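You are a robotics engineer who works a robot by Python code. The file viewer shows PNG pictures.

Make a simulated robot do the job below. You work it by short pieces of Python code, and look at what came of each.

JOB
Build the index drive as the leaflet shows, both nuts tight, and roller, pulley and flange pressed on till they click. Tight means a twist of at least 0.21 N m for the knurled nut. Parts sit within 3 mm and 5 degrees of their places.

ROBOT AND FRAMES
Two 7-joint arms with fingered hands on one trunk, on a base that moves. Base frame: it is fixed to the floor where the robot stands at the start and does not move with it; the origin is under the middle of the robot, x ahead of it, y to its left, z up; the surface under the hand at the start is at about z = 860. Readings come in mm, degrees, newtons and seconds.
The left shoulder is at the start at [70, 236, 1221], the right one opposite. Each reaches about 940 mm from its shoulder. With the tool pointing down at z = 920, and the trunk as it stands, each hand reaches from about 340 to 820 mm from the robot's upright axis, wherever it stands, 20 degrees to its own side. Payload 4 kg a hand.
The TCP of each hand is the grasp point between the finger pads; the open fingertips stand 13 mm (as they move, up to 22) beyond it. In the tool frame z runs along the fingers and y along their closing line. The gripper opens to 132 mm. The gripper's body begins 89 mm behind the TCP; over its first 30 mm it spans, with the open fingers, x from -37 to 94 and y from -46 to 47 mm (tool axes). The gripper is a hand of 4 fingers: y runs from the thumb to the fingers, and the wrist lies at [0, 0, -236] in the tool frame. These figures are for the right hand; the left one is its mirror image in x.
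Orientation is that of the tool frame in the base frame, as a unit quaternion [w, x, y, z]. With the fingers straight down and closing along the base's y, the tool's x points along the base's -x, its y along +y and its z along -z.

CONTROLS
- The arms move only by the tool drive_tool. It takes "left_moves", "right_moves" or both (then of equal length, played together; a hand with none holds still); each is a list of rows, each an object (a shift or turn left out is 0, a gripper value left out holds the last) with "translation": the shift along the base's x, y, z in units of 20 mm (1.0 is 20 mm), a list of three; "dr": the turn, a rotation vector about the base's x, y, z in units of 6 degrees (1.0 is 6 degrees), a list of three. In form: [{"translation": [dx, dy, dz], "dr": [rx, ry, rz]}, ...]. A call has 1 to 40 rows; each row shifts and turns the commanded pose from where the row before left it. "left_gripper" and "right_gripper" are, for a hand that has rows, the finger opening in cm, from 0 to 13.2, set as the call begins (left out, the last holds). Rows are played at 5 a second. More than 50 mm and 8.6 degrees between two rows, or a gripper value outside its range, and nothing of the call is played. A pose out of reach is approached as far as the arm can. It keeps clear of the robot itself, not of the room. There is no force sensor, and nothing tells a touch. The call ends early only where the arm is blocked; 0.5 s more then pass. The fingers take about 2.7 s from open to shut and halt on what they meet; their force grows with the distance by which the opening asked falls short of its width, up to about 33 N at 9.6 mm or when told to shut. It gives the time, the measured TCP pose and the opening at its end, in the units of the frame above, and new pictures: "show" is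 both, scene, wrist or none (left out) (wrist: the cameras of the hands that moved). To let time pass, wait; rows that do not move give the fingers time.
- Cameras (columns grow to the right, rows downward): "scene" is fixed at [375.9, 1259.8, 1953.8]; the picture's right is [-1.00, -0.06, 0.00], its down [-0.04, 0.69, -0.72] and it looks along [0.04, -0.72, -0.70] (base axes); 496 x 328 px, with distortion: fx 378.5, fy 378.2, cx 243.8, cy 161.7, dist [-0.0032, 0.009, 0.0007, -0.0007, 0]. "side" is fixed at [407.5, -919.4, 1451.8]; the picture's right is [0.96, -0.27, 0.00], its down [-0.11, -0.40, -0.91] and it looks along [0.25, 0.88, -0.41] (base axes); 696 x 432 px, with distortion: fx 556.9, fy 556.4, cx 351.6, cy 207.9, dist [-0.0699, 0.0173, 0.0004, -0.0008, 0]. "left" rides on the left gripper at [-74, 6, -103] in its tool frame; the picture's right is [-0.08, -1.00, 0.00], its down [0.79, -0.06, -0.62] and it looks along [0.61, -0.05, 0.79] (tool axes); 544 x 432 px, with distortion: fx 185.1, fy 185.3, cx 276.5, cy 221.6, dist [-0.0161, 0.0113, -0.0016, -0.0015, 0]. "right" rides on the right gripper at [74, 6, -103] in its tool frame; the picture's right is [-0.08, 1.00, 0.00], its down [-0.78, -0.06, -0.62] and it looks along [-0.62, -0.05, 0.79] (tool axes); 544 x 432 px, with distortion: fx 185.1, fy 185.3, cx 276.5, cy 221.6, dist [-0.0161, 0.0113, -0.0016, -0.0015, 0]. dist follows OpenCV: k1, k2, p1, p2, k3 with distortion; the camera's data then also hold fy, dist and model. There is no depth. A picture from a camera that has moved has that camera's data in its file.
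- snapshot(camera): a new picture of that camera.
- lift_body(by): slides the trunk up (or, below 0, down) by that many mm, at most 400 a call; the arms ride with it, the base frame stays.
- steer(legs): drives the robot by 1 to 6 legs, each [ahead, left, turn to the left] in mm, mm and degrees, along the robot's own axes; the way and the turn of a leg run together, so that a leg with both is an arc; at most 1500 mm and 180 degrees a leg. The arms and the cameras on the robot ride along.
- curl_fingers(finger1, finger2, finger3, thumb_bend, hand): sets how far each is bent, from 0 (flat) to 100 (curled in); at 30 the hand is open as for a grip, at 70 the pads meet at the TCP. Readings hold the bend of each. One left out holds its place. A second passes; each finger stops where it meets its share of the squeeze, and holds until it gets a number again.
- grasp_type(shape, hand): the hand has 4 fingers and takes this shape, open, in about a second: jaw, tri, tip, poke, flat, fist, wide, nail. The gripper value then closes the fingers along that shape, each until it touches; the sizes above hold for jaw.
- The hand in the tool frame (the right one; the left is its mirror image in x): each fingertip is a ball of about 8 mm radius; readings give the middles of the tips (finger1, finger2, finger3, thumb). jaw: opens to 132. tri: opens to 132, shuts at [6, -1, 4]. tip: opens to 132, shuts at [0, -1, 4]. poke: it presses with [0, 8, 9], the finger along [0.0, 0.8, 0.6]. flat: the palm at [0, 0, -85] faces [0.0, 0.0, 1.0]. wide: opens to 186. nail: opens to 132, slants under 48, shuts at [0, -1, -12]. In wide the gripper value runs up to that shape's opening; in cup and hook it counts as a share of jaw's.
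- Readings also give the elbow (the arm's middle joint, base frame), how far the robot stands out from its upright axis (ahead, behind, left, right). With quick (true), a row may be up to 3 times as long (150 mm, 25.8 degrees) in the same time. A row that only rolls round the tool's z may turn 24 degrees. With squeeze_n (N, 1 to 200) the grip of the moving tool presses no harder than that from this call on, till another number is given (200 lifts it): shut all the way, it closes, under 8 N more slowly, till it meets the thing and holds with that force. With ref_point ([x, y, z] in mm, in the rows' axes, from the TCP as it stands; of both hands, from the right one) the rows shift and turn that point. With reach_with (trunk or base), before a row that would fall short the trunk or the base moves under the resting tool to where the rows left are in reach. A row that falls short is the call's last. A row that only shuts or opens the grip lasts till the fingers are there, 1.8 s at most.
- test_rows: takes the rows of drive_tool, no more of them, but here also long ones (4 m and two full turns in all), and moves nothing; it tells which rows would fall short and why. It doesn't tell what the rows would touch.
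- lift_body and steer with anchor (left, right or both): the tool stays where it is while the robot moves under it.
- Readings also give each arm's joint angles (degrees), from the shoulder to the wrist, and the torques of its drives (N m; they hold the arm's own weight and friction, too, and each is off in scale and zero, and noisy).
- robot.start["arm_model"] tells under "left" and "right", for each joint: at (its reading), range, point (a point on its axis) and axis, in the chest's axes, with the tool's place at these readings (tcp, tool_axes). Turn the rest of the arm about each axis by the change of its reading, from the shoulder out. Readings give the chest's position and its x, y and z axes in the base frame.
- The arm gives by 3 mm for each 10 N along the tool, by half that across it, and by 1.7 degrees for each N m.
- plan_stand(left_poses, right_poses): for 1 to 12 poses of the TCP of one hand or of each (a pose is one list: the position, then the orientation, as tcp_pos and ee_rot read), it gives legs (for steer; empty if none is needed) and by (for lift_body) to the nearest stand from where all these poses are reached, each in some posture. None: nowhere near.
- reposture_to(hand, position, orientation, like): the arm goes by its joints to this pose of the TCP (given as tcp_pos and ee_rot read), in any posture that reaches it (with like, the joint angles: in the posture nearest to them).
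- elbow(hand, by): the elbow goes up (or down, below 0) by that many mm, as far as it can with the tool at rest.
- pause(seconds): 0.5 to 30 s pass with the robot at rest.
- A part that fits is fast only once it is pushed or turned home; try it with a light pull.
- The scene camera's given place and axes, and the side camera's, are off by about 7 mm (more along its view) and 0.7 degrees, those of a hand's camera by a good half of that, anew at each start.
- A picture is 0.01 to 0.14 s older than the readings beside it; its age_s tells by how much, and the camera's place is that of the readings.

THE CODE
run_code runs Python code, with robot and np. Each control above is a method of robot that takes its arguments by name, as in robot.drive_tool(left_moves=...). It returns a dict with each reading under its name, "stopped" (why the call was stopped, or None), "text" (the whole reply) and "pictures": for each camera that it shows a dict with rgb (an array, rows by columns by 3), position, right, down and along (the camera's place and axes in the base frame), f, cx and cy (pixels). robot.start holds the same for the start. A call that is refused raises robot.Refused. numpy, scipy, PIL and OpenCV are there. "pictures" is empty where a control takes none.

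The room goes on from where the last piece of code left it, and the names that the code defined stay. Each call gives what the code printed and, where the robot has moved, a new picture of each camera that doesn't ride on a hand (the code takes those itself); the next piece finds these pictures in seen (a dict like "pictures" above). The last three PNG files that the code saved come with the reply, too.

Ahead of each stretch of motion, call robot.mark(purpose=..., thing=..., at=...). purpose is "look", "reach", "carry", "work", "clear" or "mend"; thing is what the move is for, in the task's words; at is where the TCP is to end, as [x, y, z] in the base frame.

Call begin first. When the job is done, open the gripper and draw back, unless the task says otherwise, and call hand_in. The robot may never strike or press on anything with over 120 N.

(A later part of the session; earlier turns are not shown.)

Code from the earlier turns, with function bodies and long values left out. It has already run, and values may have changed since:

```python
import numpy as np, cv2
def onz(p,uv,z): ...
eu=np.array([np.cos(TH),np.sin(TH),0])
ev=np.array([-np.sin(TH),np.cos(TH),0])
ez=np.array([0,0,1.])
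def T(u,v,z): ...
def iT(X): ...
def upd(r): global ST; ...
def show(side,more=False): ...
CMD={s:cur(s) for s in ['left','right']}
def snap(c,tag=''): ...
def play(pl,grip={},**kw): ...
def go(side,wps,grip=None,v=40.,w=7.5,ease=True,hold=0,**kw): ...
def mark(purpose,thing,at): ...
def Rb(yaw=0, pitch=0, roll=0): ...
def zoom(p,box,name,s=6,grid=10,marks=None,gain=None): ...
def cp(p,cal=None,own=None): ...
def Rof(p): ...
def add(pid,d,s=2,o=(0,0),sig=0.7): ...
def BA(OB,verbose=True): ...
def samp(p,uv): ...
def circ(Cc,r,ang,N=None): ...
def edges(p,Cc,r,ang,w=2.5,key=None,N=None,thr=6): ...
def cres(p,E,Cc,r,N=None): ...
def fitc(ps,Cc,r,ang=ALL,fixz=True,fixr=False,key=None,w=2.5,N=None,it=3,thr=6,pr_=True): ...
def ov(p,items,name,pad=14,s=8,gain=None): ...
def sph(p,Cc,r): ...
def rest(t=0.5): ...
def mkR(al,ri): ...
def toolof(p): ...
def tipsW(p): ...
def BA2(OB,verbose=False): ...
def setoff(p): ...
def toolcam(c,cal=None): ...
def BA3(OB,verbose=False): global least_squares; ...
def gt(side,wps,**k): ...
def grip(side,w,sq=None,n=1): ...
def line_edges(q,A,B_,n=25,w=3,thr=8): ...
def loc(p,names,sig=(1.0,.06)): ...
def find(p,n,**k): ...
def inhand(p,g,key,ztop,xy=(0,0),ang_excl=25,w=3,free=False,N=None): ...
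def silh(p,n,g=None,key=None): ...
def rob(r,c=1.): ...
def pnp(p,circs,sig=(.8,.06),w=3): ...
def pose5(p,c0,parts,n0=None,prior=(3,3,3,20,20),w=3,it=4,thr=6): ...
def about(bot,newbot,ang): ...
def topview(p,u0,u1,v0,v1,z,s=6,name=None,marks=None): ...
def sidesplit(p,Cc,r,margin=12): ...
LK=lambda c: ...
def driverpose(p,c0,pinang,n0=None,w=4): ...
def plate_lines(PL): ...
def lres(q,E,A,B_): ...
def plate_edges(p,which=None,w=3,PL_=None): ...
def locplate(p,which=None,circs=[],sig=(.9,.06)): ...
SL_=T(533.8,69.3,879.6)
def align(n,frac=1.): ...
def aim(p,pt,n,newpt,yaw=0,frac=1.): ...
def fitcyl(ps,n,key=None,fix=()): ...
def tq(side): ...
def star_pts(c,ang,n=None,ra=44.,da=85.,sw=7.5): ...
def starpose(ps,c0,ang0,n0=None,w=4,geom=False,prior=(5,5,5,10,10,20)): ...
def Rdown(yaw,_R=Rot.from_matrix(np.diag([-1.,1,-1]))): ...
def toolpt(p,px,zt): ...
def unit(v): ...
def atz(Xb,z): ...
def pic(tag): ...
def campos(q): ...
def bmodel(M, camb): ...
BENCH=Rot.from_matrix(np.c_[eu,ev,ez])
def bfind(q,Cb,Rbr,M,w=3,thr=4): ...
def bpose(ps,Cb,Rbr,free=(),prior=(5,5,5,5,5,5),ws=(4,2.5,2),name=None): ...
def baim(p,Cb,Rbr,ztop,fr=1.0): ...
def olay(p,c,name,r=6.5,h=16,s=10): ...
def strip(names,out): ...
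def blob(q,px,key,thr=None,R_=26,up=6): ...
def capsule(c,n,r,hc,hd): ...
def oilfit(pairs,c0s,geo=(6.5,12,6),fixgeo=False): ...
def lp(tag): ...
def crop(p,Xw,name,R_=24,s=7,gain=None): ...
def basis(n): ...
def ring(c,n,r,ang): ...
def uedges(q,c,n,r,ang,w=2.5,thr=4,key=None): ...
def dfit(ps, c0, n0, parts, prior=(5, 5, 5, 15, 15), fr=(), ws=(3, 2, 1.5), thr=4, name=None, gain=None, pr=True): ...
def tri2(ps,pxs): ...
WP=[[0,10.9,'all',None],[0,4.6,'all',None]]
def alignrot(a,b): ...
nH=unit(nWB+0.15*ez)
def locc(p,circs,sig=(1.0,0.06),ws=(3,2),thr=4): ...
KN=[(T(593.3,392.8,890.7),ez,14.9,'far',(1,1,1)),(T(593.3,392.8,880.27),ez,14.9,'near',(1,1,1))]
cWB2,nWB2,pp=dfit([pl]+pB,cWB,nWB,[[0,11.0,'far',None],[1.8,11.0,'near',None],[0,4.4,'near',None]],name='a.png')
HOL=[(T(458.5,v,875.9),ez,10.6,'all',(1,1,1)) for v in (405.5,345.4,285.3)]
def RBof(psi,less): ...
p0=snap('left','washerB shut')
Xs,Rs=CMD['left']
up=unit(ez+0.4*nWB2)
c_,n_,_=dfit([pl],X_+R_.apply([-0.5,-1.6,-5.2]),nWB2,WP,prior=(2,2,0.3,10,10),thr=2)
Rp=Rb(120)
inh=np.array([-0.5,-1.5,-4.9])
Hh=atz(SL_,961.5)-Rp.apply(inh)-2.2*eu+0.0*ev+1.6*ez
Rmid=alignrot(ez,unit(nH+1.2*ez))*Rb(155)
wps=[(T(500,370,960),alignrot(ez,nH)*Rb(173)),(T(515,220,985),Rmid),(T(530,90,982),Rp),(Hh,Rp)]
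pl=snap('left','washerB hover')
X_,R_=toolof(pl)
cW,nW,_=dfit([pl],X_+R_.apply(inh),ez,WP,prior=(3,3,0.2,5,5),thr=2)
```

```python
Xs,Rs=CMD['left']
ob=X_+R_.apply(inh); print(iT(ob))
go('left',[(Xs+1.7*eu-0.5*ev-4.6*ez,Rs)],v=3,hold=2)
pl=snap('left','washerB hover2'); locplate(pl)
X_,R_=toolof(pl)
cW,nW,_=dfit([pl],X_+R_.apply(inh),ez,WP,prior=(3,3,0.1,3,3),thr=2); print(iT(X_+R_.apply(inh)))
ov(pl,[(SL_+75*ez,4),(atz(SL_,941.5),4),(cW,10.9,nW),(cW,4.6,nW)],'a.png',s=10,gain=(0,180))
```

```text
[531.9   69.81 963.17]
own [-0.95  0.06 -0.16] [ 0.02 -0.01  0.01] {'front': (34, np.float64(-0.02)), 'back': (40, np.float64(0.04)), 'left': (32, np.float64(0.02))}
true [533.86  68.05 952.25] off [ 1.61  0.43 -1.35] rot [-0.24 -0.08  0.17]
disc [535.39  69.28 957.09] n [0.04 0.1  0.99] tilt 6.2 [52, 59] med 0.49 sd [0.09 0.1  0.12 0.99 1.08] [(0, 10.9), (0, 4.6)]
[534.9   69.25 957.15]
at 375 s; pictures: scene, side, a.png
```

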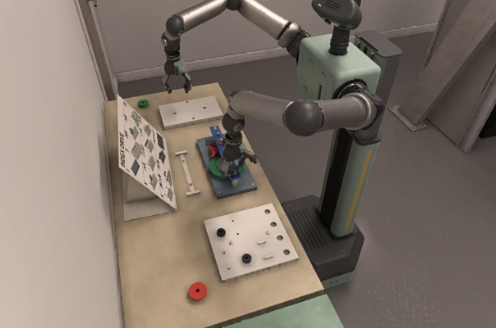

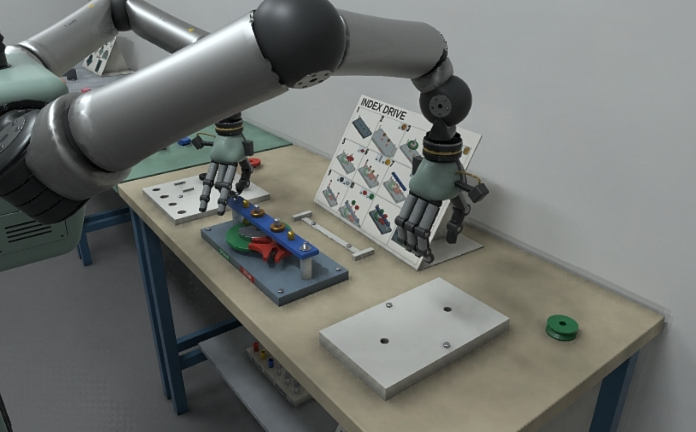

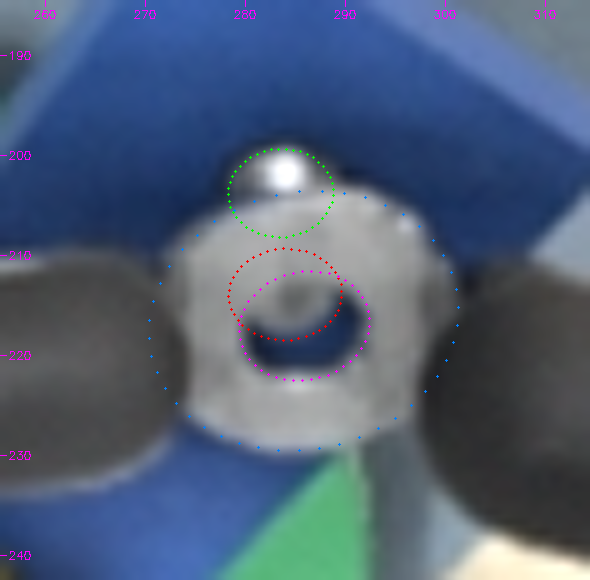

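```python
Xs,Rs=CMD['left']
go('left',[(Xs-1.0*eu,Rs)],v=2,hold=1)
pl=snap('left','washerB hover3'); locplate(pl)
X_,R_=toolof(pl)
cW,nW,_=dfit([pl],X_+R_.apply(inh),ez,WP,prior=(3,3,0.1,3,3),thr=2); print(iT(X_+R_.apply(inh)))
ov(pl,[(SL_+75*ez,4),(atz(SL_,941.5),4),(cW,10.9,nW),(cW,4.6,nW)],'a.png',s=10,gain=(0,180))
```

```text
own [-1.12 -0.5   0.14] [ 0.01 -0.03  0.01] {'front': (34, np.float64(0.01)), 'back': (40, np.float64(0.01)), 'left': (32, np.float64(-0.03))}
true [533.24  67.65 952.73] off [ 1.99  0.03 -0.87] rot [-0.14 -0.05  0.21]
disc [534.82  68.87 957.58] n [0.03 0.09 1.  ] tilt 5.3 [52, 59] med 0.47 sd [0.08 0.09 0.12 0.93 0.94] [(0, 10.9), (0, 4.6)]
[534.28  68.85 957.63]
at 375 s; pictures: scene, side, a.png
```

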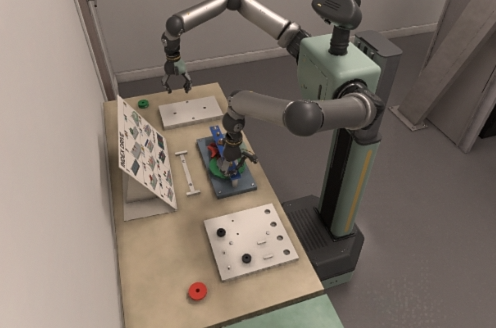

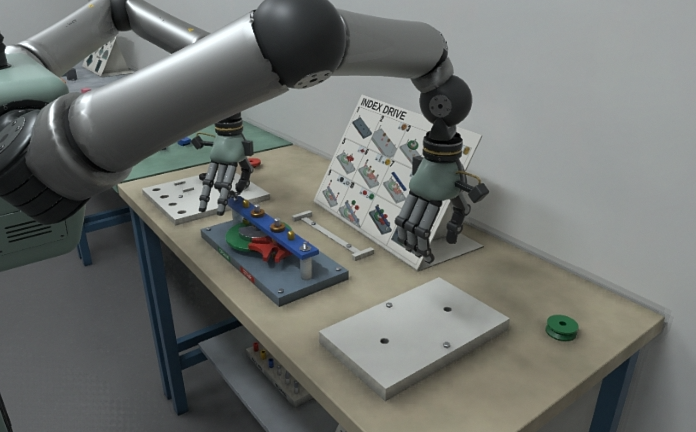

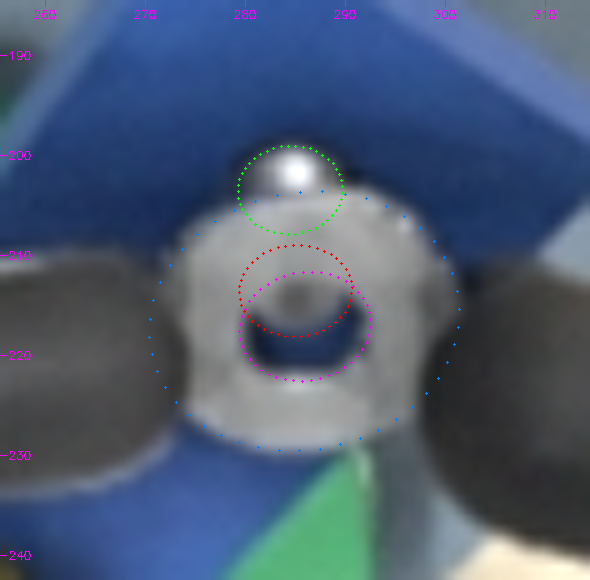

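```python
Xs,Rs=CMD['left']
dl=-0.5*eu+0.1*ev
go('left',[(Xs+dl-0.8*ez,Rs),(Xs+dl-7.5*ez,Rs)],v=2.5,hold=1)
pl=snap('left','washerB on'); locplate(pl)
X_,R_=toolof(pl); ob=X_+R_.apply(inh); print(iT(ob))
ov(pl,[(SL_+75*ez,4),(ob,10.9)],'a.png',s=10,gain=(0,180))
```

```text
own [-0.25 -0.33 -0.36] [ 0.02 -0.02  0.03] {'front': (32, np.float64(0.0)), 'back': (36, np.float64(0.07)), 'left': (32, np.float64(-0.03))}
true [532.76  68.32 944.53] off [ 2.01  0.6  -1.57] rot [-0.22 -0.07  0.31]
[533.8   69.52 949.43]
at 377 s; pictures: scene, side, a.png
```

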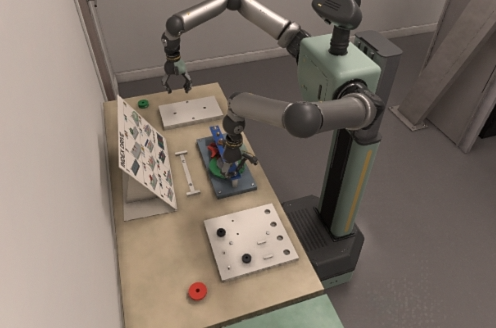

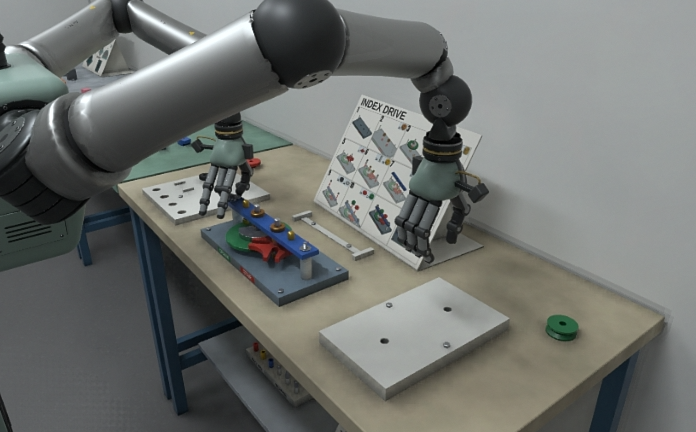

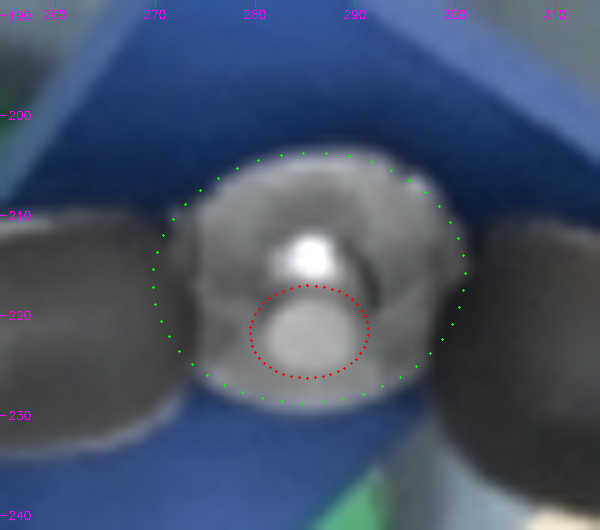

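```python
def tool_x(p,px,xt):
    X,R=toolof(p); q=cp(p)
    a_t=R.inv().apply(onz(q,px,800.)-X); b_t=R.inv().apply(onz(q,px,900.)-X)
    t=(xt-a_t[0])/(b_t[0]-a_t[0]); return a_t+t*(b_t-a_t)
p5=lp('spacer2 down')
for nm,px in dict(thIP=(328,216.5),thIPout=(343.5,219),thMP=(379,248),fDIP=(232.5,208),fPIP=(197.5,240.5)).items(): print(nm,[tool_x(p5,px,xt) for xt in (-9,-11)])
p5=lp('spacer1 at')
for nm,px in dict(thIP=(336.5,217.5),thIPout=(351.5,221),fDIP=(225,208)).items(): print(nm,[tool_x(p5,px,xt) for xt in (-9,-11)])
zoom(lp('collar2'),(10,275,90,335),'t1.png',s=8)
crop(lp('washerB at2'),T(593.3,392.8,884),'t2.png',R_=24,s=10,gain=(0,140))
strip(['t1.png','t2.png'],'a.png')
crop(lp('washerA at'),T(593.3,392.8,884),'t1.png',R_=40,s=6,gain=(0,140))
crop(lp('oiler1 at'),T(645,269,884),'t2.png',R_=40,s=6,gain=(0,140))
strip(['t1.png','t2.png'],'b.png')
```

```text
thIP [array([ -9.  , -27.93, -12.96]), array([-11.  , -26.82, -15.75])]
thIPout [array([ -9.  , -37.68, -14.63]), array([-11.  , -36.29, -17.37])]
thMP [array([ -9.  , -50.36, -39.11]), array([-11.  , -48.6 , -41.14])]
fDIP [array([ -9.  ,  33.56, -10.29]), array([-11.  ,  32.87, -13.16])]
fPIP [array([ -9.  ,  45.41, -40.98]), array([-11.  ,  44.38, -42.95])]
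thIP [array([ -9.  , -33.39, -13.49]), array([-11.  , -32.12, -16.26])]
thIPout [array([ -9.  , -42.42, -16.26]), array([-11.  , -40.88, -18.95])]
fDIP [array([ -9.  ,  38.19, -10.84]), array([-11.  ,  37.37, -13.69])]
at 377 s; pictures: a.png, b.png
```

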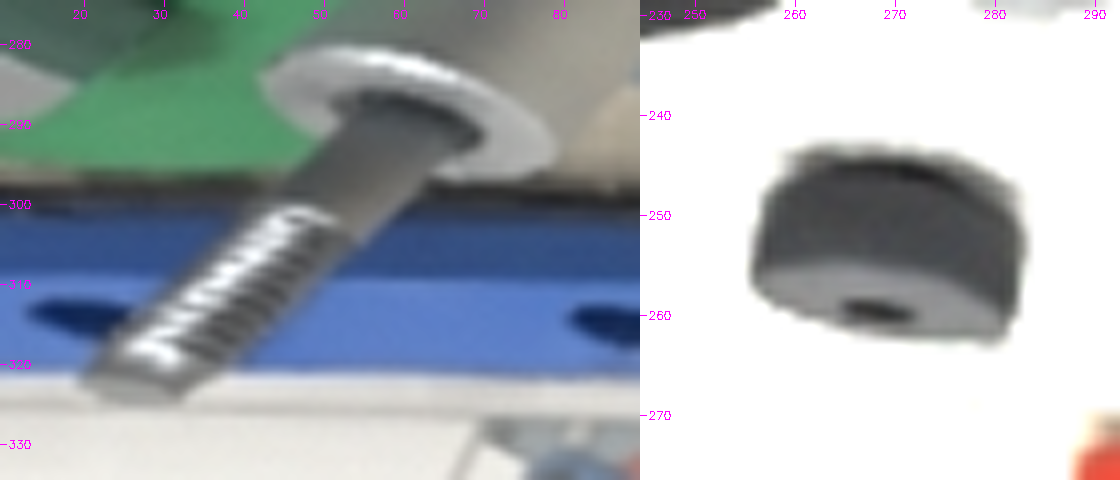

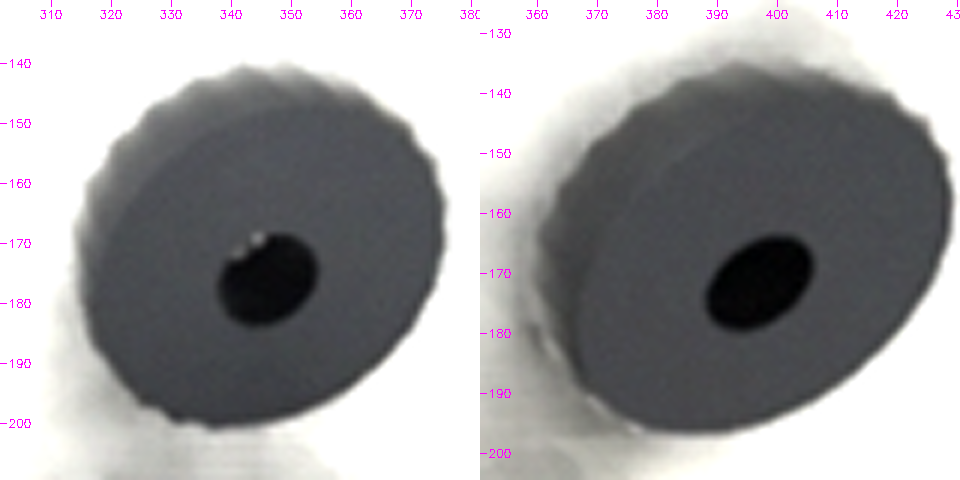

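```python
Xs,Rs=CMD['left']
go('left',[(Xs-4.5*ez-0.3*ev,Rs)],v=3)
mark('clear','washer',atz(Xs,975))
grip('left',27,12)
go('left',[(atz(Xs,978),Rs)],v=18)
pl=snap('left','washerB left'); locplate(pl)
ov(pl,[(SL_+75*ez,4),(atz(SL_,943.5),10.9)],'b.png',s=10,gain=(0,200))
K1=T(593.3,392.8,890.7)
mark('reach','knurled nut',K1)
r=robot.grasp_type(shape='tip',hand='left'); upd(r)
wps=[(T(548,150,985),Rb(126)),(T(590,370,950),Rb(149)),(atz(K1,918)-2*eu,Rb(150))]
go('left',wps,grip=42,v=38,w=8,hold=2)
pl=snap('left','nut1'); loc(pl,['knurl','knurl2'])
X_,R_=toolof(pl); print(R_.inv().apply(K1-X_))
show('left',True)
ov(pl,[(K1,14.9),(K1-10.4*ez,14.9),(K1,4)],'a.png',s=8)
```

```text
own [-0.46 -0.49  0.77] [ 0.02  0.01 -0.  ] {'front': (46, np.float64(0.15)), 'back': (49, np.float64(-0.21)), 'left': (32, np.float64(-0.07)), 'right': (6, np.float64(0.22))}
true [532.74  68.05 977.32] off [ 1.98  0.33 -0.68] rot [-0.2  -0.06  0.24]
pnp own [ 1.24  0.81  0.55 -0.02  0.    0.  ] med 0.14
true [592.45 393.44 917.24] off [ 1.15  0.64 -0.76] rot [ 0.15 -0.06 -0.1 ]
[ 1.06  0.2  26.54]
left uvz [591.72 393.63 917.5 ] rot [149.88   0.21   0.25] w 43.4 q [118.7, 54.8, -133.2, 87.0, -71.6, 16.7, -1.6] t 384.8
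  tips [[-23.5, 101.0, -11.2], [-0.4, 28.7, 4.8], [22.7, 102.5, -12.6], [-0.7, -30.6, 3.0]] bend [2.0, 57.0, 1.0, 57.0] tq [16.29, -6.06, 8.45, -2.43, 0.0, 0.01, 0.11]
at 385 s; pictures: scene, side, b.png, a.png
```

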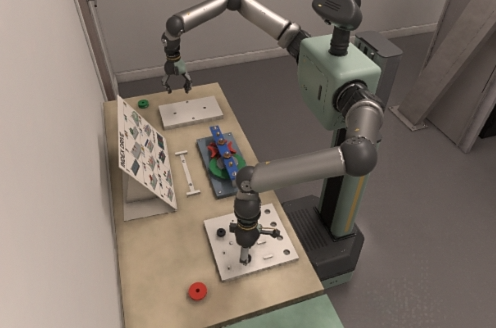

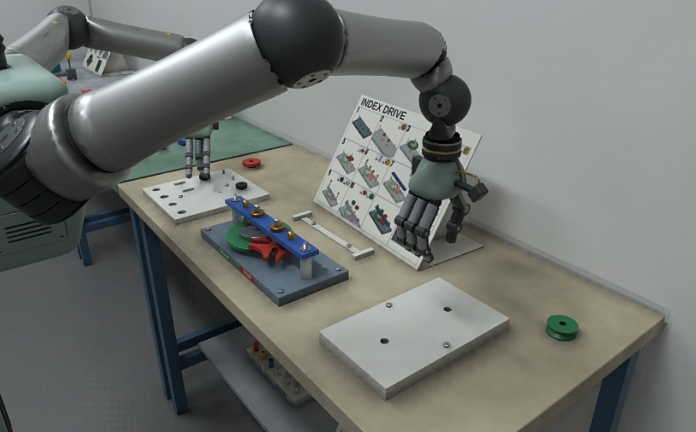

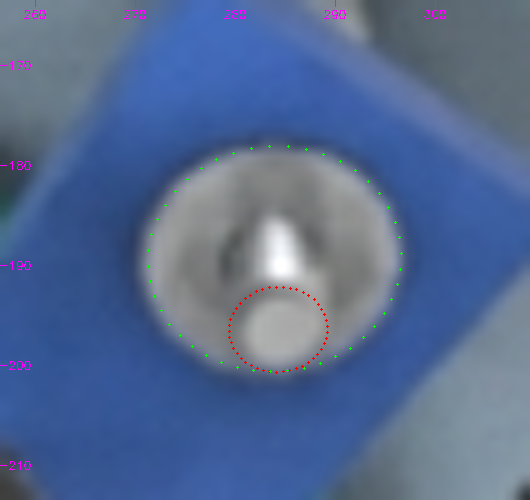

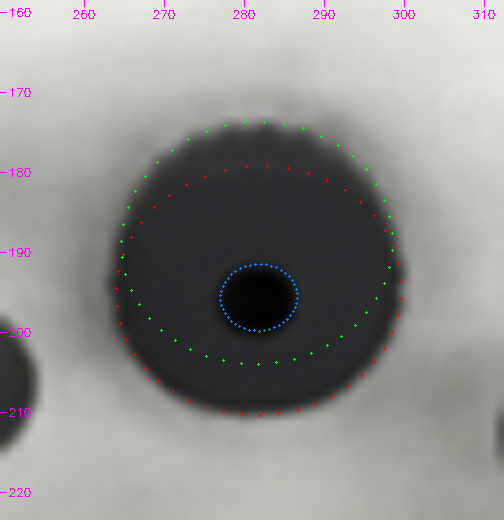

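```python
Xs,Rs=CMD['left']
dd=R_.apply(R_.inv().apply(K1-X_)-np.array([0,0.2,-0.2]))
go('left',[(Xs+dd-0.5*eu,Rs)],v=12,hold=1)
pl=snap('left','nut1 at'); loc(pl,['knurl','knurl2'])
X_,R_=toolof(pl); d=R_.inv().apply(K1-X_); print(d)
zoom(pl,(220,160,350,270),'a.png',s=6)
```

```text
pnp own [-0.78 -0.09 -0.22 -0.01 -0.02 -0.  ] med 0.17
true [592.98 391.8  890.3 ] off [ 1.23 -0.53 -0.96] rot [ 0.18 -0.02 -0.15]
[-0.22 -1.03 -0.4 ]
at 386 s; pictures: scene, side, a.png
```

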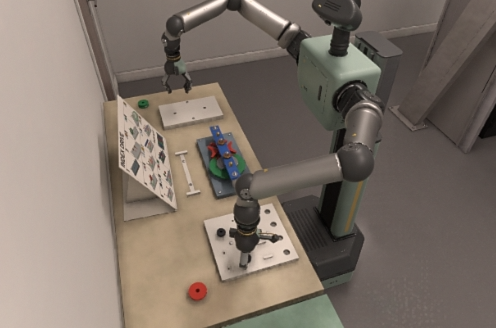

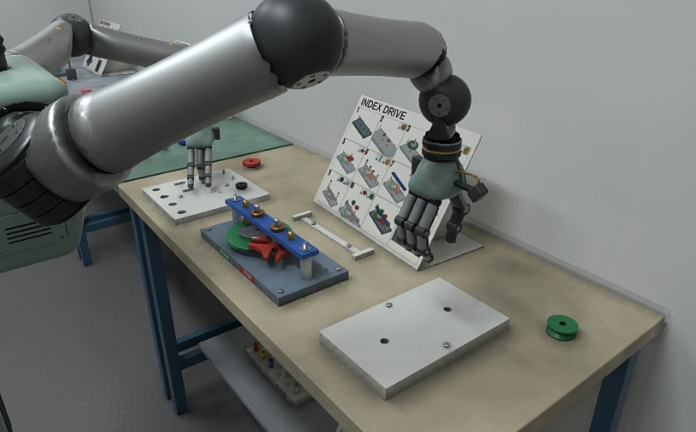

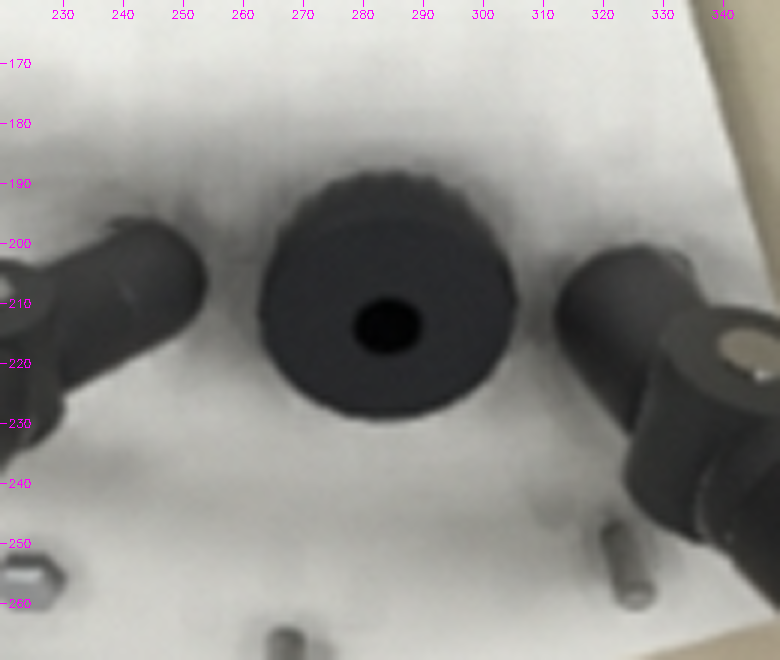

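```python
Xs,Rs=CMD['left']
grip('left',0,14); rest(0.5)
mark('carry','knurled nut',atz(SL_,969))
play({'left':[(Xs+h*ez,Rs) for h in (2,6,13,22,32)]})
pl=snap('left','nut1 up'); show('left',True)
X_,R_=toolof(pl)
NP=[[0,14.9,'far',(1,1,1)],[10.4,14.9,'near',(1,1,1)],[0,4.1,'all',(1,1,1)]]
cN,nN,_=dfit([pl],X_+R_.apply([0,0.3,-0.3]),ez,NP,prior=(3,3,0.4,10,10),name='a.png',gain=(0,140)); print(R_.inv().apply(cN-X_),R_.inv().apply(nN))
cN0,nN0,_=dfit([lp('nut1 at')],K1,ez,NP,prior=(3,3,0.4,10,10))
```

```text
left uvz [591.88 392.93 921.6 ] rot [149.77  -0.12   0.11] w 28.6 q [117.5, 55.7, -129.8, 86.8, -74.2, 15.6, -2.5] t 389.0
  tips [[-23.2, 79.1, 2.5], [-0.2, 20.4, 5.2], [22.7, 81.4, 2.3], [-0.2, -22.4, 3.2]] bend [26.0, 62.0, 23.0, 62.0] tq [17.4, -5.52, 8.58, -2.06, -0.1, 0.04, 0.13]
disc [592.44 393.   922.37] n [-0.01 -0.01  1.  ] tilt 0.6 [28, 23, 60] med 0.21 sd [0.2  0.1  0.31 0.71 0.6 ] [(0, 14.9), (10.4, 14.9), (0, 4.1)]
[-0.23  0.39 -1.08] [-0.    0.01 -1.  ]
disc [593.08 392.58 891.47] n [0.01 0.   1.  ] tilt 0.5 [32, 24, 60] med 0.02 sd [0.21 0.09 0.32 0.64 0.56] [(0, 14.9), (10.4, 14.9), (0, 4.1)]
at 389 s; pictures: scene, side, a.png
```

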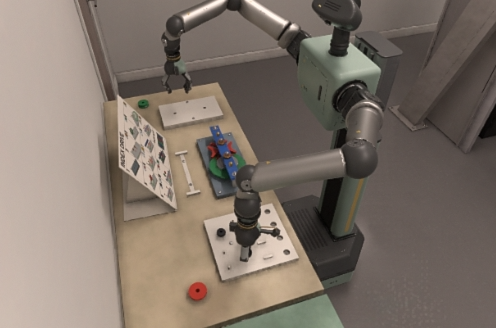

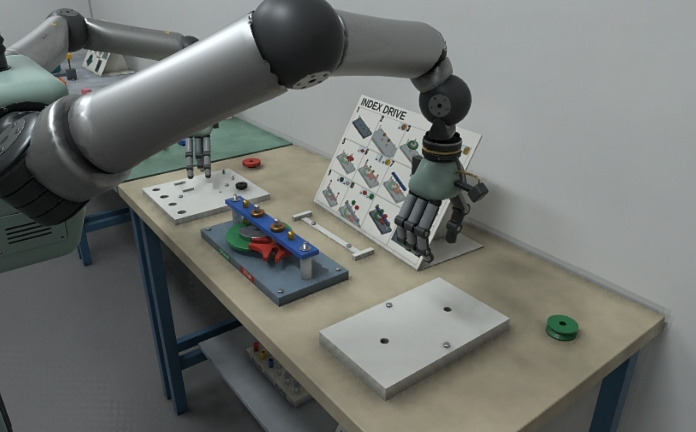

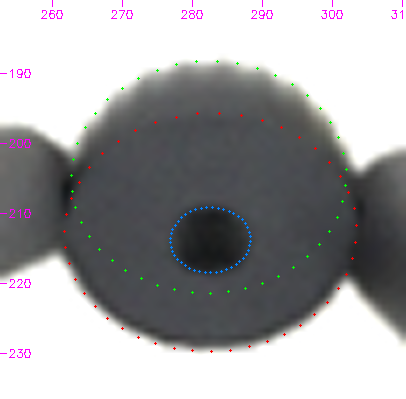

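```python
Rp=Rb(150)
inh=np.array([0,0.4,-0.4])
Hh=atz(SL_,974)-Rp.apply(inh)-1.7*eu-0.0*ev+1.2*ez
wps=[(T(585,350,975),Rp),(T(542,110,995),Rp),(Hh,Rp)]
go('left',wps,v=38,hold=2)
pl=snap('left','nut1 hover'); locplate(pl)
X_,R_=toolof(pl)
cN,nN,_=dfit([pl],X_+R_.apply(inh),ez,NP,prior=(3,3,0.15,5,5),thr=2); print(R_.inv().apply(cN-X_),R_.inv().apply(nN))
print(iT(cN-14.8*nN))
show('left',True)
ov(pl,[(SL_+75*ez,4),(atz(SL_,943.5),10.9),(cN,14.9,nN),(cN-10.4*nN,14.9,nN),(cN,4.1,nN)],'a.png',s=9,gain=(0,140))
```

```text
own [-0.81 -1.07  0.08] [ 0.   -0.03  0.  ] {'front': (70, np.float64(0.05)), 'back': (5, np.float64(-0.01)), 'left': (29, np.float64(-0.06)), 'right': (14, np.float64(0.0))}
true [533.93  71.06 972.23] off [ 1.63  1.42 -2.57] rot [ 0.05  0.02 -0.02]
disc [535.03  70.09 972.31] n [-0.03  0.    1.  ] tilt 1.5 [28, 23, 60] med 0.03 sd [0.23 0.11 0.34 0.73 0.63] [(0, 14.9), (10.4, 14.9), (0, 4.1)]
[ 1.44  0.3  -0.08] [-0.03  0.01 -1.  ]
[535.42  70.03 957.51]
left uvz [534.44  72.06 972.1 ] rot [149.88   0.11   0.01] w 28.5 q [119.0, 28.1, -115.6, 111.4, -70.4, 19.5, 50.6] t 392.5
  tips [[-23.0, 78.6, 4.2], [-0.2, 20.4, 5.2], [23.3, 78.4, 2.9], [-0.2, -22.4, 3.2]] bend [27.0, 62.0, 25.0, 62.0] tq [18.36, -0.17, 8.36, -2.37, 0.02, 0.0, 0.08]
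at 393 s; pictures: scene, side, a.png
```

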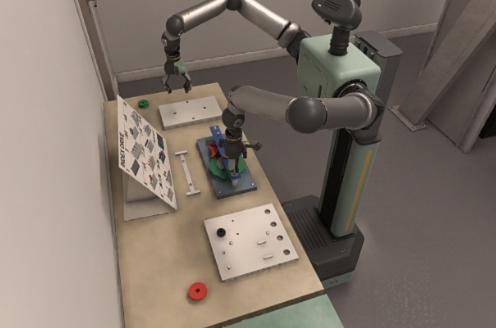

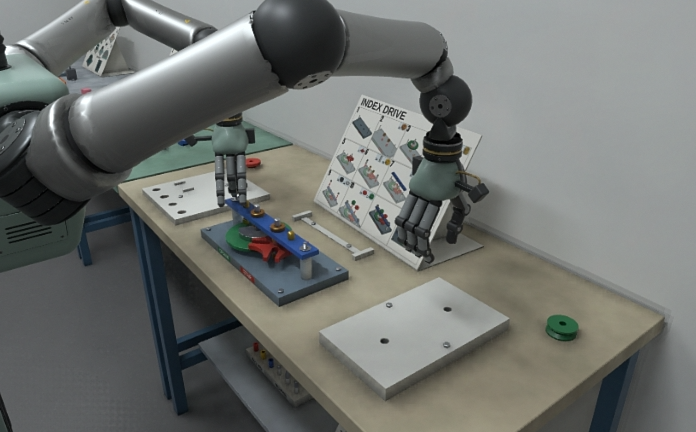

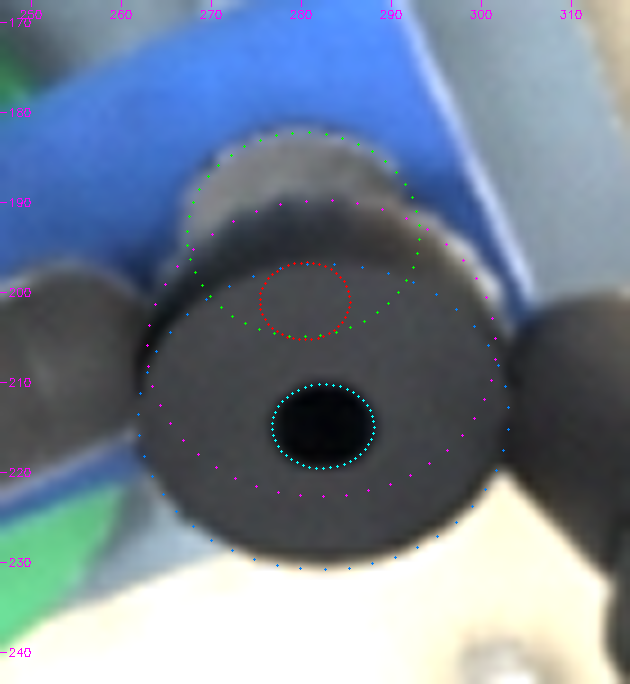

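```python
Xs,Rs=CMD['left']
go('left',[(Xs-1.3*eu-0.8*ev-1.8*ez,Rs)],v=2.5,hold=2)
pl=snap('left','nut1 hover2'); locplate(pl)
X_,R_=toolof(pl)
cN,nN,_=dfit([pl],X_+R_.apply([1,0.4,-0.4]),ez,NP,prior=(3,3,0.05,5,5),thr=2); print(R_.inv().apply(cN-X_),R_.inv().apply(nN))
print(iT(cN-14.8*nN))
ov(pl,[(SL_+75*ez,4),(atz(SL_,943.5),10.9),(cN,14.9,nN),(cN-10.4*nN,14.9,nN),(cN,4.1,nN)],'a.png',s=9,gain=(0,140))
```

```text
own [-1.22 -1.51 -0.14] [ 0.01 -0.02 -0.02] {'front': (70, np.float64(0.0)), 'back': (5, np.float64(-0.02)), 'left': (29, np.float64(-0.05)), 'right': (14, np.float64(-0.01))}
true [533.17  70.26 970.15] off [ 2.17  1.42 -2.85] rot [ 0.05  0.07 -0.11]
disc [534.1   69.35 970.53] n [-0.02 -0.    1.  ] tilt 1.4 [28, 23, 60] med 0.03 sd [0.07 0.05 0.06 0.75 0.58] [(0, 14.9), (10.4, 14.9), (0, 4.1)]
[ 1.26  0.32 -0.37] [-0.02  0.01 -1.  ]
[534.45  69.38 955.73]
at 393 s; pictures: scene, side, a.png
```

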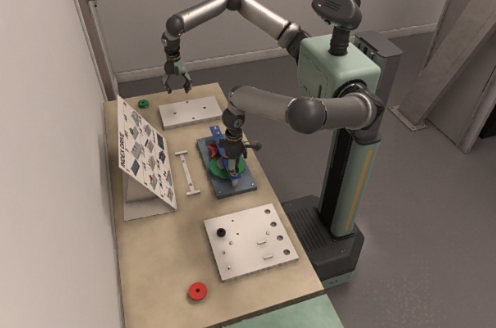

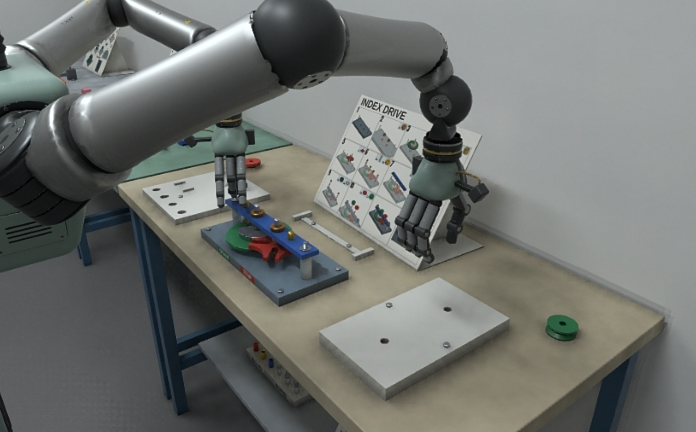

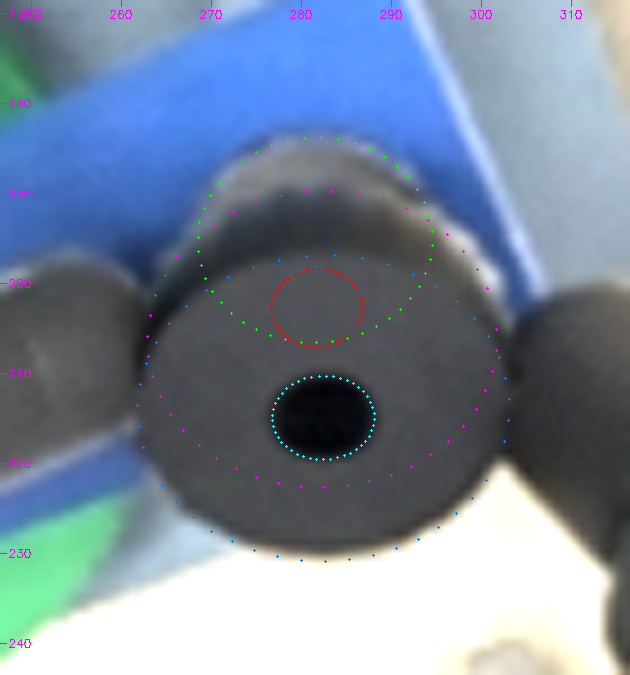

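```python
Xs,Rs=CMD['left']
dl=-0.6*eu-0.2*ev
go('left',[(Xs+dl-0.6*ez,Rs),(Xs+dl-4.0*ez,Rs)],v=1.5,hold=2)
pl=snap('left','nut1 on'); locplate(pl)
X_,R_=toolof(pl)
cN,nN,_=dfit([pl],X_+R_.apply([1,0.4,-0.5]),ez,NP,prior=(0.5,3,2,5,5),thr=2); print(R_.inv().apply(cN-X_),R_.inv().apply(nN))
print(iT(cN-14.8*nN)); show('left',True)
ov(pl,[(SL_+75*ez,4),(atz(SL_,943.5),10.9),(cN,14.9,nN),(cN-10.4*nN,14.9,nN),(cN,4.1,nN)],'a.png',s=9,gain=(0,140))
```

```text
own [-0.93 -0.24  0.2 ] [ 0.01 -0.    0.01] {'front': (70, np.float64(0.06)), 'back': (7, np.float64(-0.06)), 'left': (29, np.float64(-0.07)), 'right': (14, np.float64(0.02))}
true [531.79  69.43 968.23] off [ 1.39  0.79 -0.77] rot [ 0.04  0.13 -0.04]
disc [534.08  68.12 966.7 ] n [-0.07  0.02  1.  ] tilt 4.3 [28, 22, 60] med 0.23 sd [0.24 0.11 0.36 0.72 0.66] [(0, 14.9), (10.4, 14.9), (0, 4.1)]
[ 2.64 -0.01  1.52] [-0.08  0.02 -1.  ]
[535.13  67.77 951.94]
left uvz [532.69  70.06 968.1 ] rot [149.88   0.11   0.01] w 28.4 q [118.5, 28.0, -115.5, 111.9, -70.2, 18.9, 51.2] t 394.7
  tips [[-23.0, 78.6, 4.2], [-0.2, 20.4, 5.2], [23.3, 78.4, 2.9], [-0.2, -22.4, 3.2]] bend [27.0, 62.0, 25.0, 62.0] tq [17.74, -0.66, 8.06, -2.52, 0.15, 0.17, 0.08]
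at 395 s; pictures: scene, side, a.png
```

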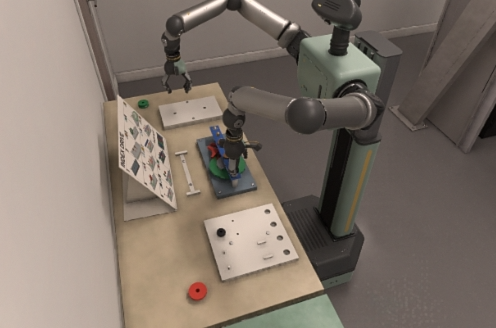

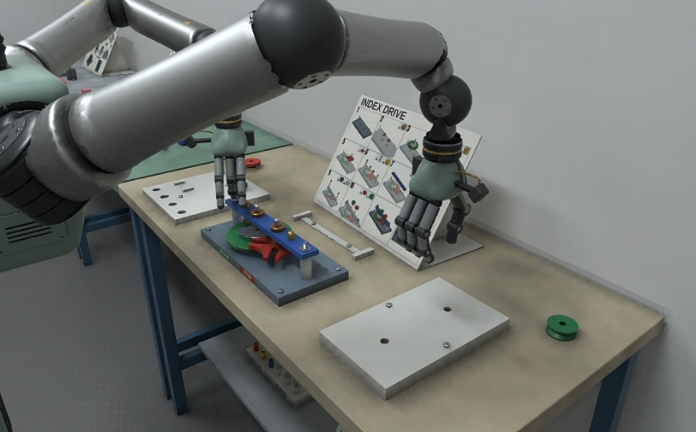

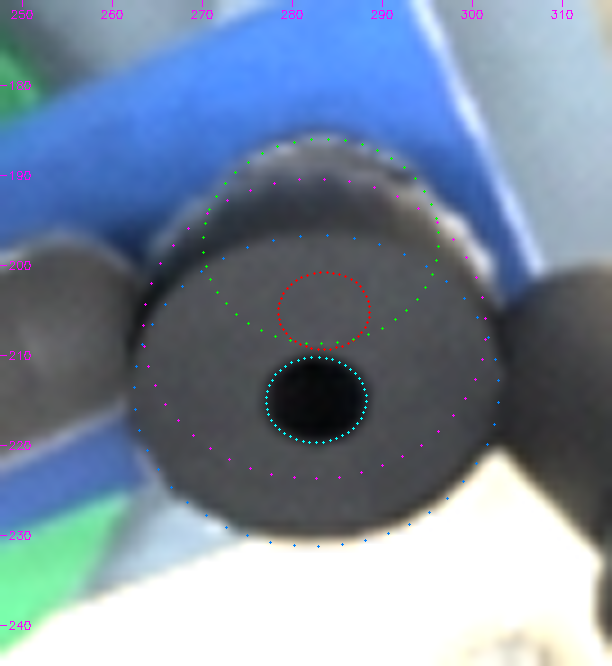

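```python
def psi_of(R):
    y=BENCH.inv().apply(R.apply([0,1,0])); return np.degrees(np.arctan2(y[1],y[0]))-90
def stroke(side,psi0,psi1,axis,inh,z0,z1,step=12.,**kw):
    # commanded roll about a vertical axis through the held point
    n_=int(np.ceil(abs(psi1-psi0)/step))+1
    v_=np.r_[0.45,np.ones(n_-2),0.45]; s_=np.cumsum(v_)/v_.sum()
    L_=[]
    for f_ in s_:
        R1=Rb(psi0+(psi1-psi0)*f_); L_.append((atz(axis-R1.apply([inh[0],inh[1],0]),z0+(z1-z0)*f_),R1))
    return play({side:L_},**kw)
mark('work','knurled nut',atz(SL_,967))
Xs,Rs=CMD['left']
inh=np.array([1.4,0.3,0])
AX=SL_-(1.6*eu+0.9*ev)     # commanded axis
print(iT(AX-Rs.apply(inh)),iT(Xs))
try:
    stroke('left',150,-70,AX,inh,Xs[2],Xs[2]-0.6,step=12)
except robot.Refused as e:
    print('refused',e); stroke('left',150,-70,AX,inh,Xs[2],Xs[2]-0.6,step=8.3)
rest(0.5)
pl=snap('left','nut1 s1'); locplate(pl)
X_,R_=toolof(pl)
cN,nN,_=dfit([pl],X_+R_.apply([1,0.4,-0.5]),ez,NP,prior=(3,3,0.05,5,5),thr=2); print(R_.inv().apply(cN-X_),R_.inv().apply(nN))
print(iT(cN-14.8*nN)); show('left',True)
ov(pl,[(SL_+75*ez,4),(atz(SL_,943.5),10.9),(cN,14.9,nN),(cN-10.4*nN,14.9,nN),(cN,4.1,nN)],'a.png',s=9,gain=(0,140))
```

```text
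[531.14  69.36 879.6 ] [530.4   68.65 969.  ]
own [-0.93 -0.9  -0.02] [0.01 0.02 0.01] {'front': (26, np.float64(-0.0)), 'back': (24, np.float64(0.0)), 'left': (14, np.float64(0.01))}
true [534.1   66.55 967.2 ] off [ 1.7  -0.43 -1.2 ] rot [0.34 0.22 0.4 ]
disc [534.01  68.34 967.72] n [ 0.05 -0.03  1.  ] tilt 3.4 [27, 21, 60] med 0.03 sd [0.06 0.06 0.05 0.57 0.7 ] [(0, 14.9), (10.4, 14.9), (0, 4.1)]
[ 1.71  0.54 -0.5 ] [-0.04  0.03 -1.  ]
[533.29  68.83 952.94]
left uvz [534.97  68.2  967.4 ] rot [-69.56   0.27   0.24] w 28.4 q [128.3, 21.9, -129.7, 112.7, -55.5, 23.9, -164.2] t 399.6
  tips [[-23.0, 78.6, 4.2], [-0.2, 20.4, 5.2], [23.3, 78.4, 2.9], [0.3, -21.4, 2.4]] bend [27.0, 62.0, 25.0, 62.0] tq [16.9, -0.08, 7.26, -3.65, 0.08, -0.07, 0.13]
at 400 s; pictures: scene, side, a.png
```

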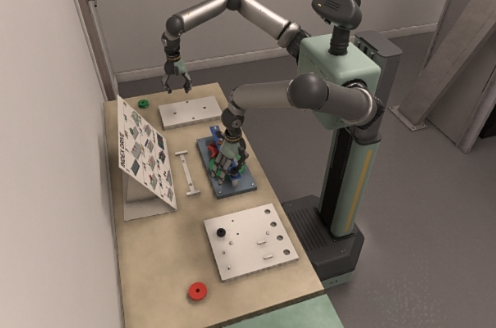

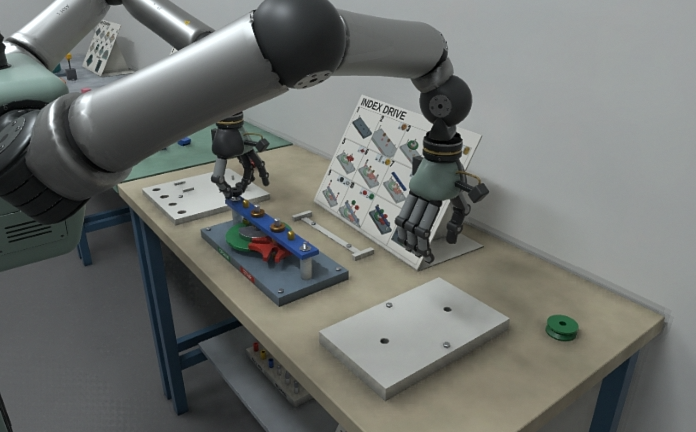

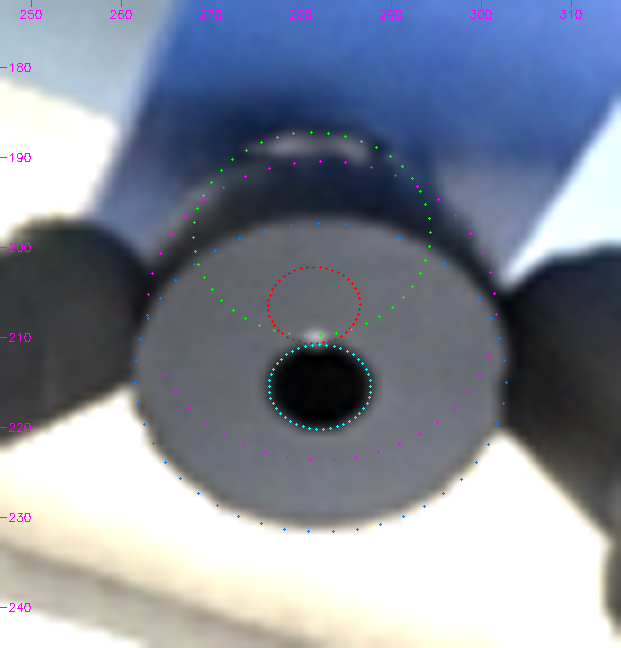

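```python
Xs,Rs=CMD['left']
go('left',[(Xs+3.5*ez,Rs)],v=2,hold=1)
p1=snap('left','nut1 pull'); locplate(p1)
X_,R_=toolof(p1)
cN,nN,_=dfit([p1],X_+R_.apply([1.7,0.5,-0.5]),ez,NP,prior=(3,3,0.05,5,5),thr=2); print(R_.inv().apply(cN-X_),R_.inv().apply(nN))
show('left',True)
zoom(pl,(250,175,315,240),'t1.png',s=8,gain=(0,140)); zoom(p1,(250,175,315,240),'t2.png',s=8,gain=(0,140)); strip(['t1.png','t2.png'],'a.png')
```

```text
own [ 0.24 -1.38 -0.27] [0.03 0.   0.01] {'front': (27, np.float64(0.04)), 'back': (24, np.float64(-0.03)), 'left': (15, np.float64(-0.07))}
true [534.25  67.49 971.01] off [ 1.86  0.51 -0.89] rot [ 0.36  0.3  -0.02]
disc [534.13  69.18 971.54] n [ 0.03 -0.01  1.  ] tilt 1.9 [27, 23, 60] med 0.04 sd [0.05 0.06 0.05 0.55 0.67] [(0, 14.9), (10.4, 14.9), (0, 4.1)]
[ 1.64  0.46 -0.51] [-0.02  0.02 -1.  ]
left uvz [533.95  68.07 971.3 ] rot [-70.07   0.42   0.19] w 28.4 q [128.8, 22.0, -129.7, 112.7, -55.7, 24.5, -164.9] t 400.7
  tips [[-23.0, 78.6, 4.2], [-0.2, 20.4, 5.2], [23.3, 78.4, 2.9], [0.3, -21.4, 2.4]] bend [27.0, 62.0, 25.0, 62.0] tq [17.66, 0.62, 6.76, -3.94, -0.08, 0.03, 0.06]
at 401 s; pictures: scene, side, a.png
```

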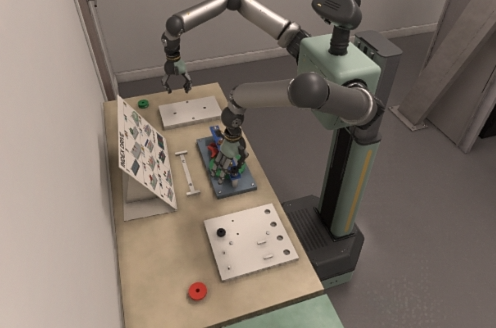

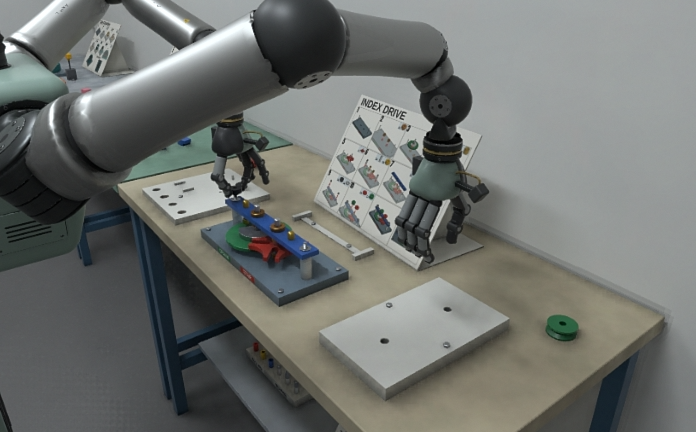

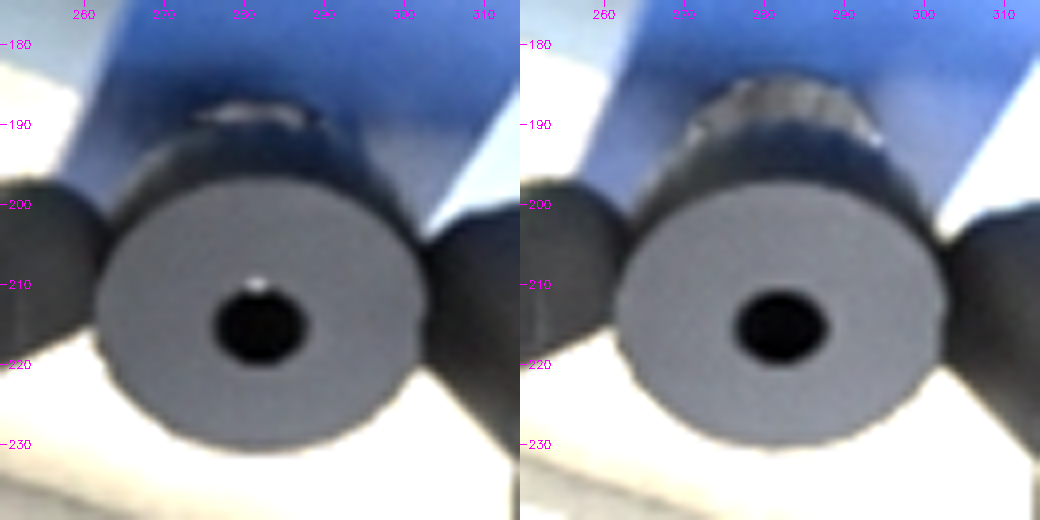

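```python
mark('mend','knurled nut',atz(SL_,966))
Xs,Rs=CMD['left']
inh=np.array([1.65,0.45,0])
AX=SL_-(1.7*eu+0.7*ev)
stroke('left',-70,150,AX,inh,Xs[2],Xs[2]-0.3,step=20)
rest(0.5)
pl=snap('left','nut1 back'); locplate(pl)
X_,R_=toolof(pl)
cN,nN,_=dfit([pl],X_+R_.apply([1.6,0.4,-0.5]),ez,NP,prior=(3,3,0.05,5,5),thr=2); print(R_.inv().apply(cN-X_),R_.inv().apply(nN))
print(iT(cN-14.8*nN)); show('left',True)
ov(pl,[(SL_+75*ez,4),(atz(SL_,943.5),10.9),(cN,14.9,nN),(cN-10.4*nN,14.9,nN),(cN,4.1,nN)],'a.png',s=9,gain=(0,140))
ps_=snap('side','nut1 back S'); zoom(ps_,(205,175,265,225),'b.png',s=14,gain=(0,200))
```

```text
own [-0.28  0.92  0.32] [0.01 0.02 0.02] {'front': (70, np.float64(0.05)), 'back': (5, np.float64(-0.09)), 'left': (29, np.float64(-0.01)), 'right': (14, np.float64(0.05))}
true [532.43  70.26 970.8 ] off [ 1.54  0.44 -0.8 ] rot [ 0.05  0.16 -0.21]
disc [533.87  68.83 971.26] n [-0.02 -0.02  1.  ] tilt 1.7 [29, 24, 60] med 0.03 sd [0.07 0.05 0.06 0.72 0.59] [(0, 14.9), (10.4, 14.9), (0, 4.1)]
[ 1.96  0.51 -0.47] [-0.    0.03 -1.  ]
[534.11  69.19 956.47]
left uvz [533.08  70.23 970.4 ] rot [149.77   0.23   0.02] w 28.4 q [117.7, 28.4, -114.3, 111.5, -71.5, 18.6, 50.4] t 404.0
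  tips [[-23.0, 78.6, 4.2], [-0.2, 20.4, 5.2], [23.3, 78.4, 2.9], [0.3, -21.4, 2.4]] bend [27.0, 62.0, 25.0, 62.0] tq [17.62, -0.44, 8.07, -3.04, 0.1, 0.03, 0.04]
at 404 s; pictures: scene, side, a.png, b.png
```

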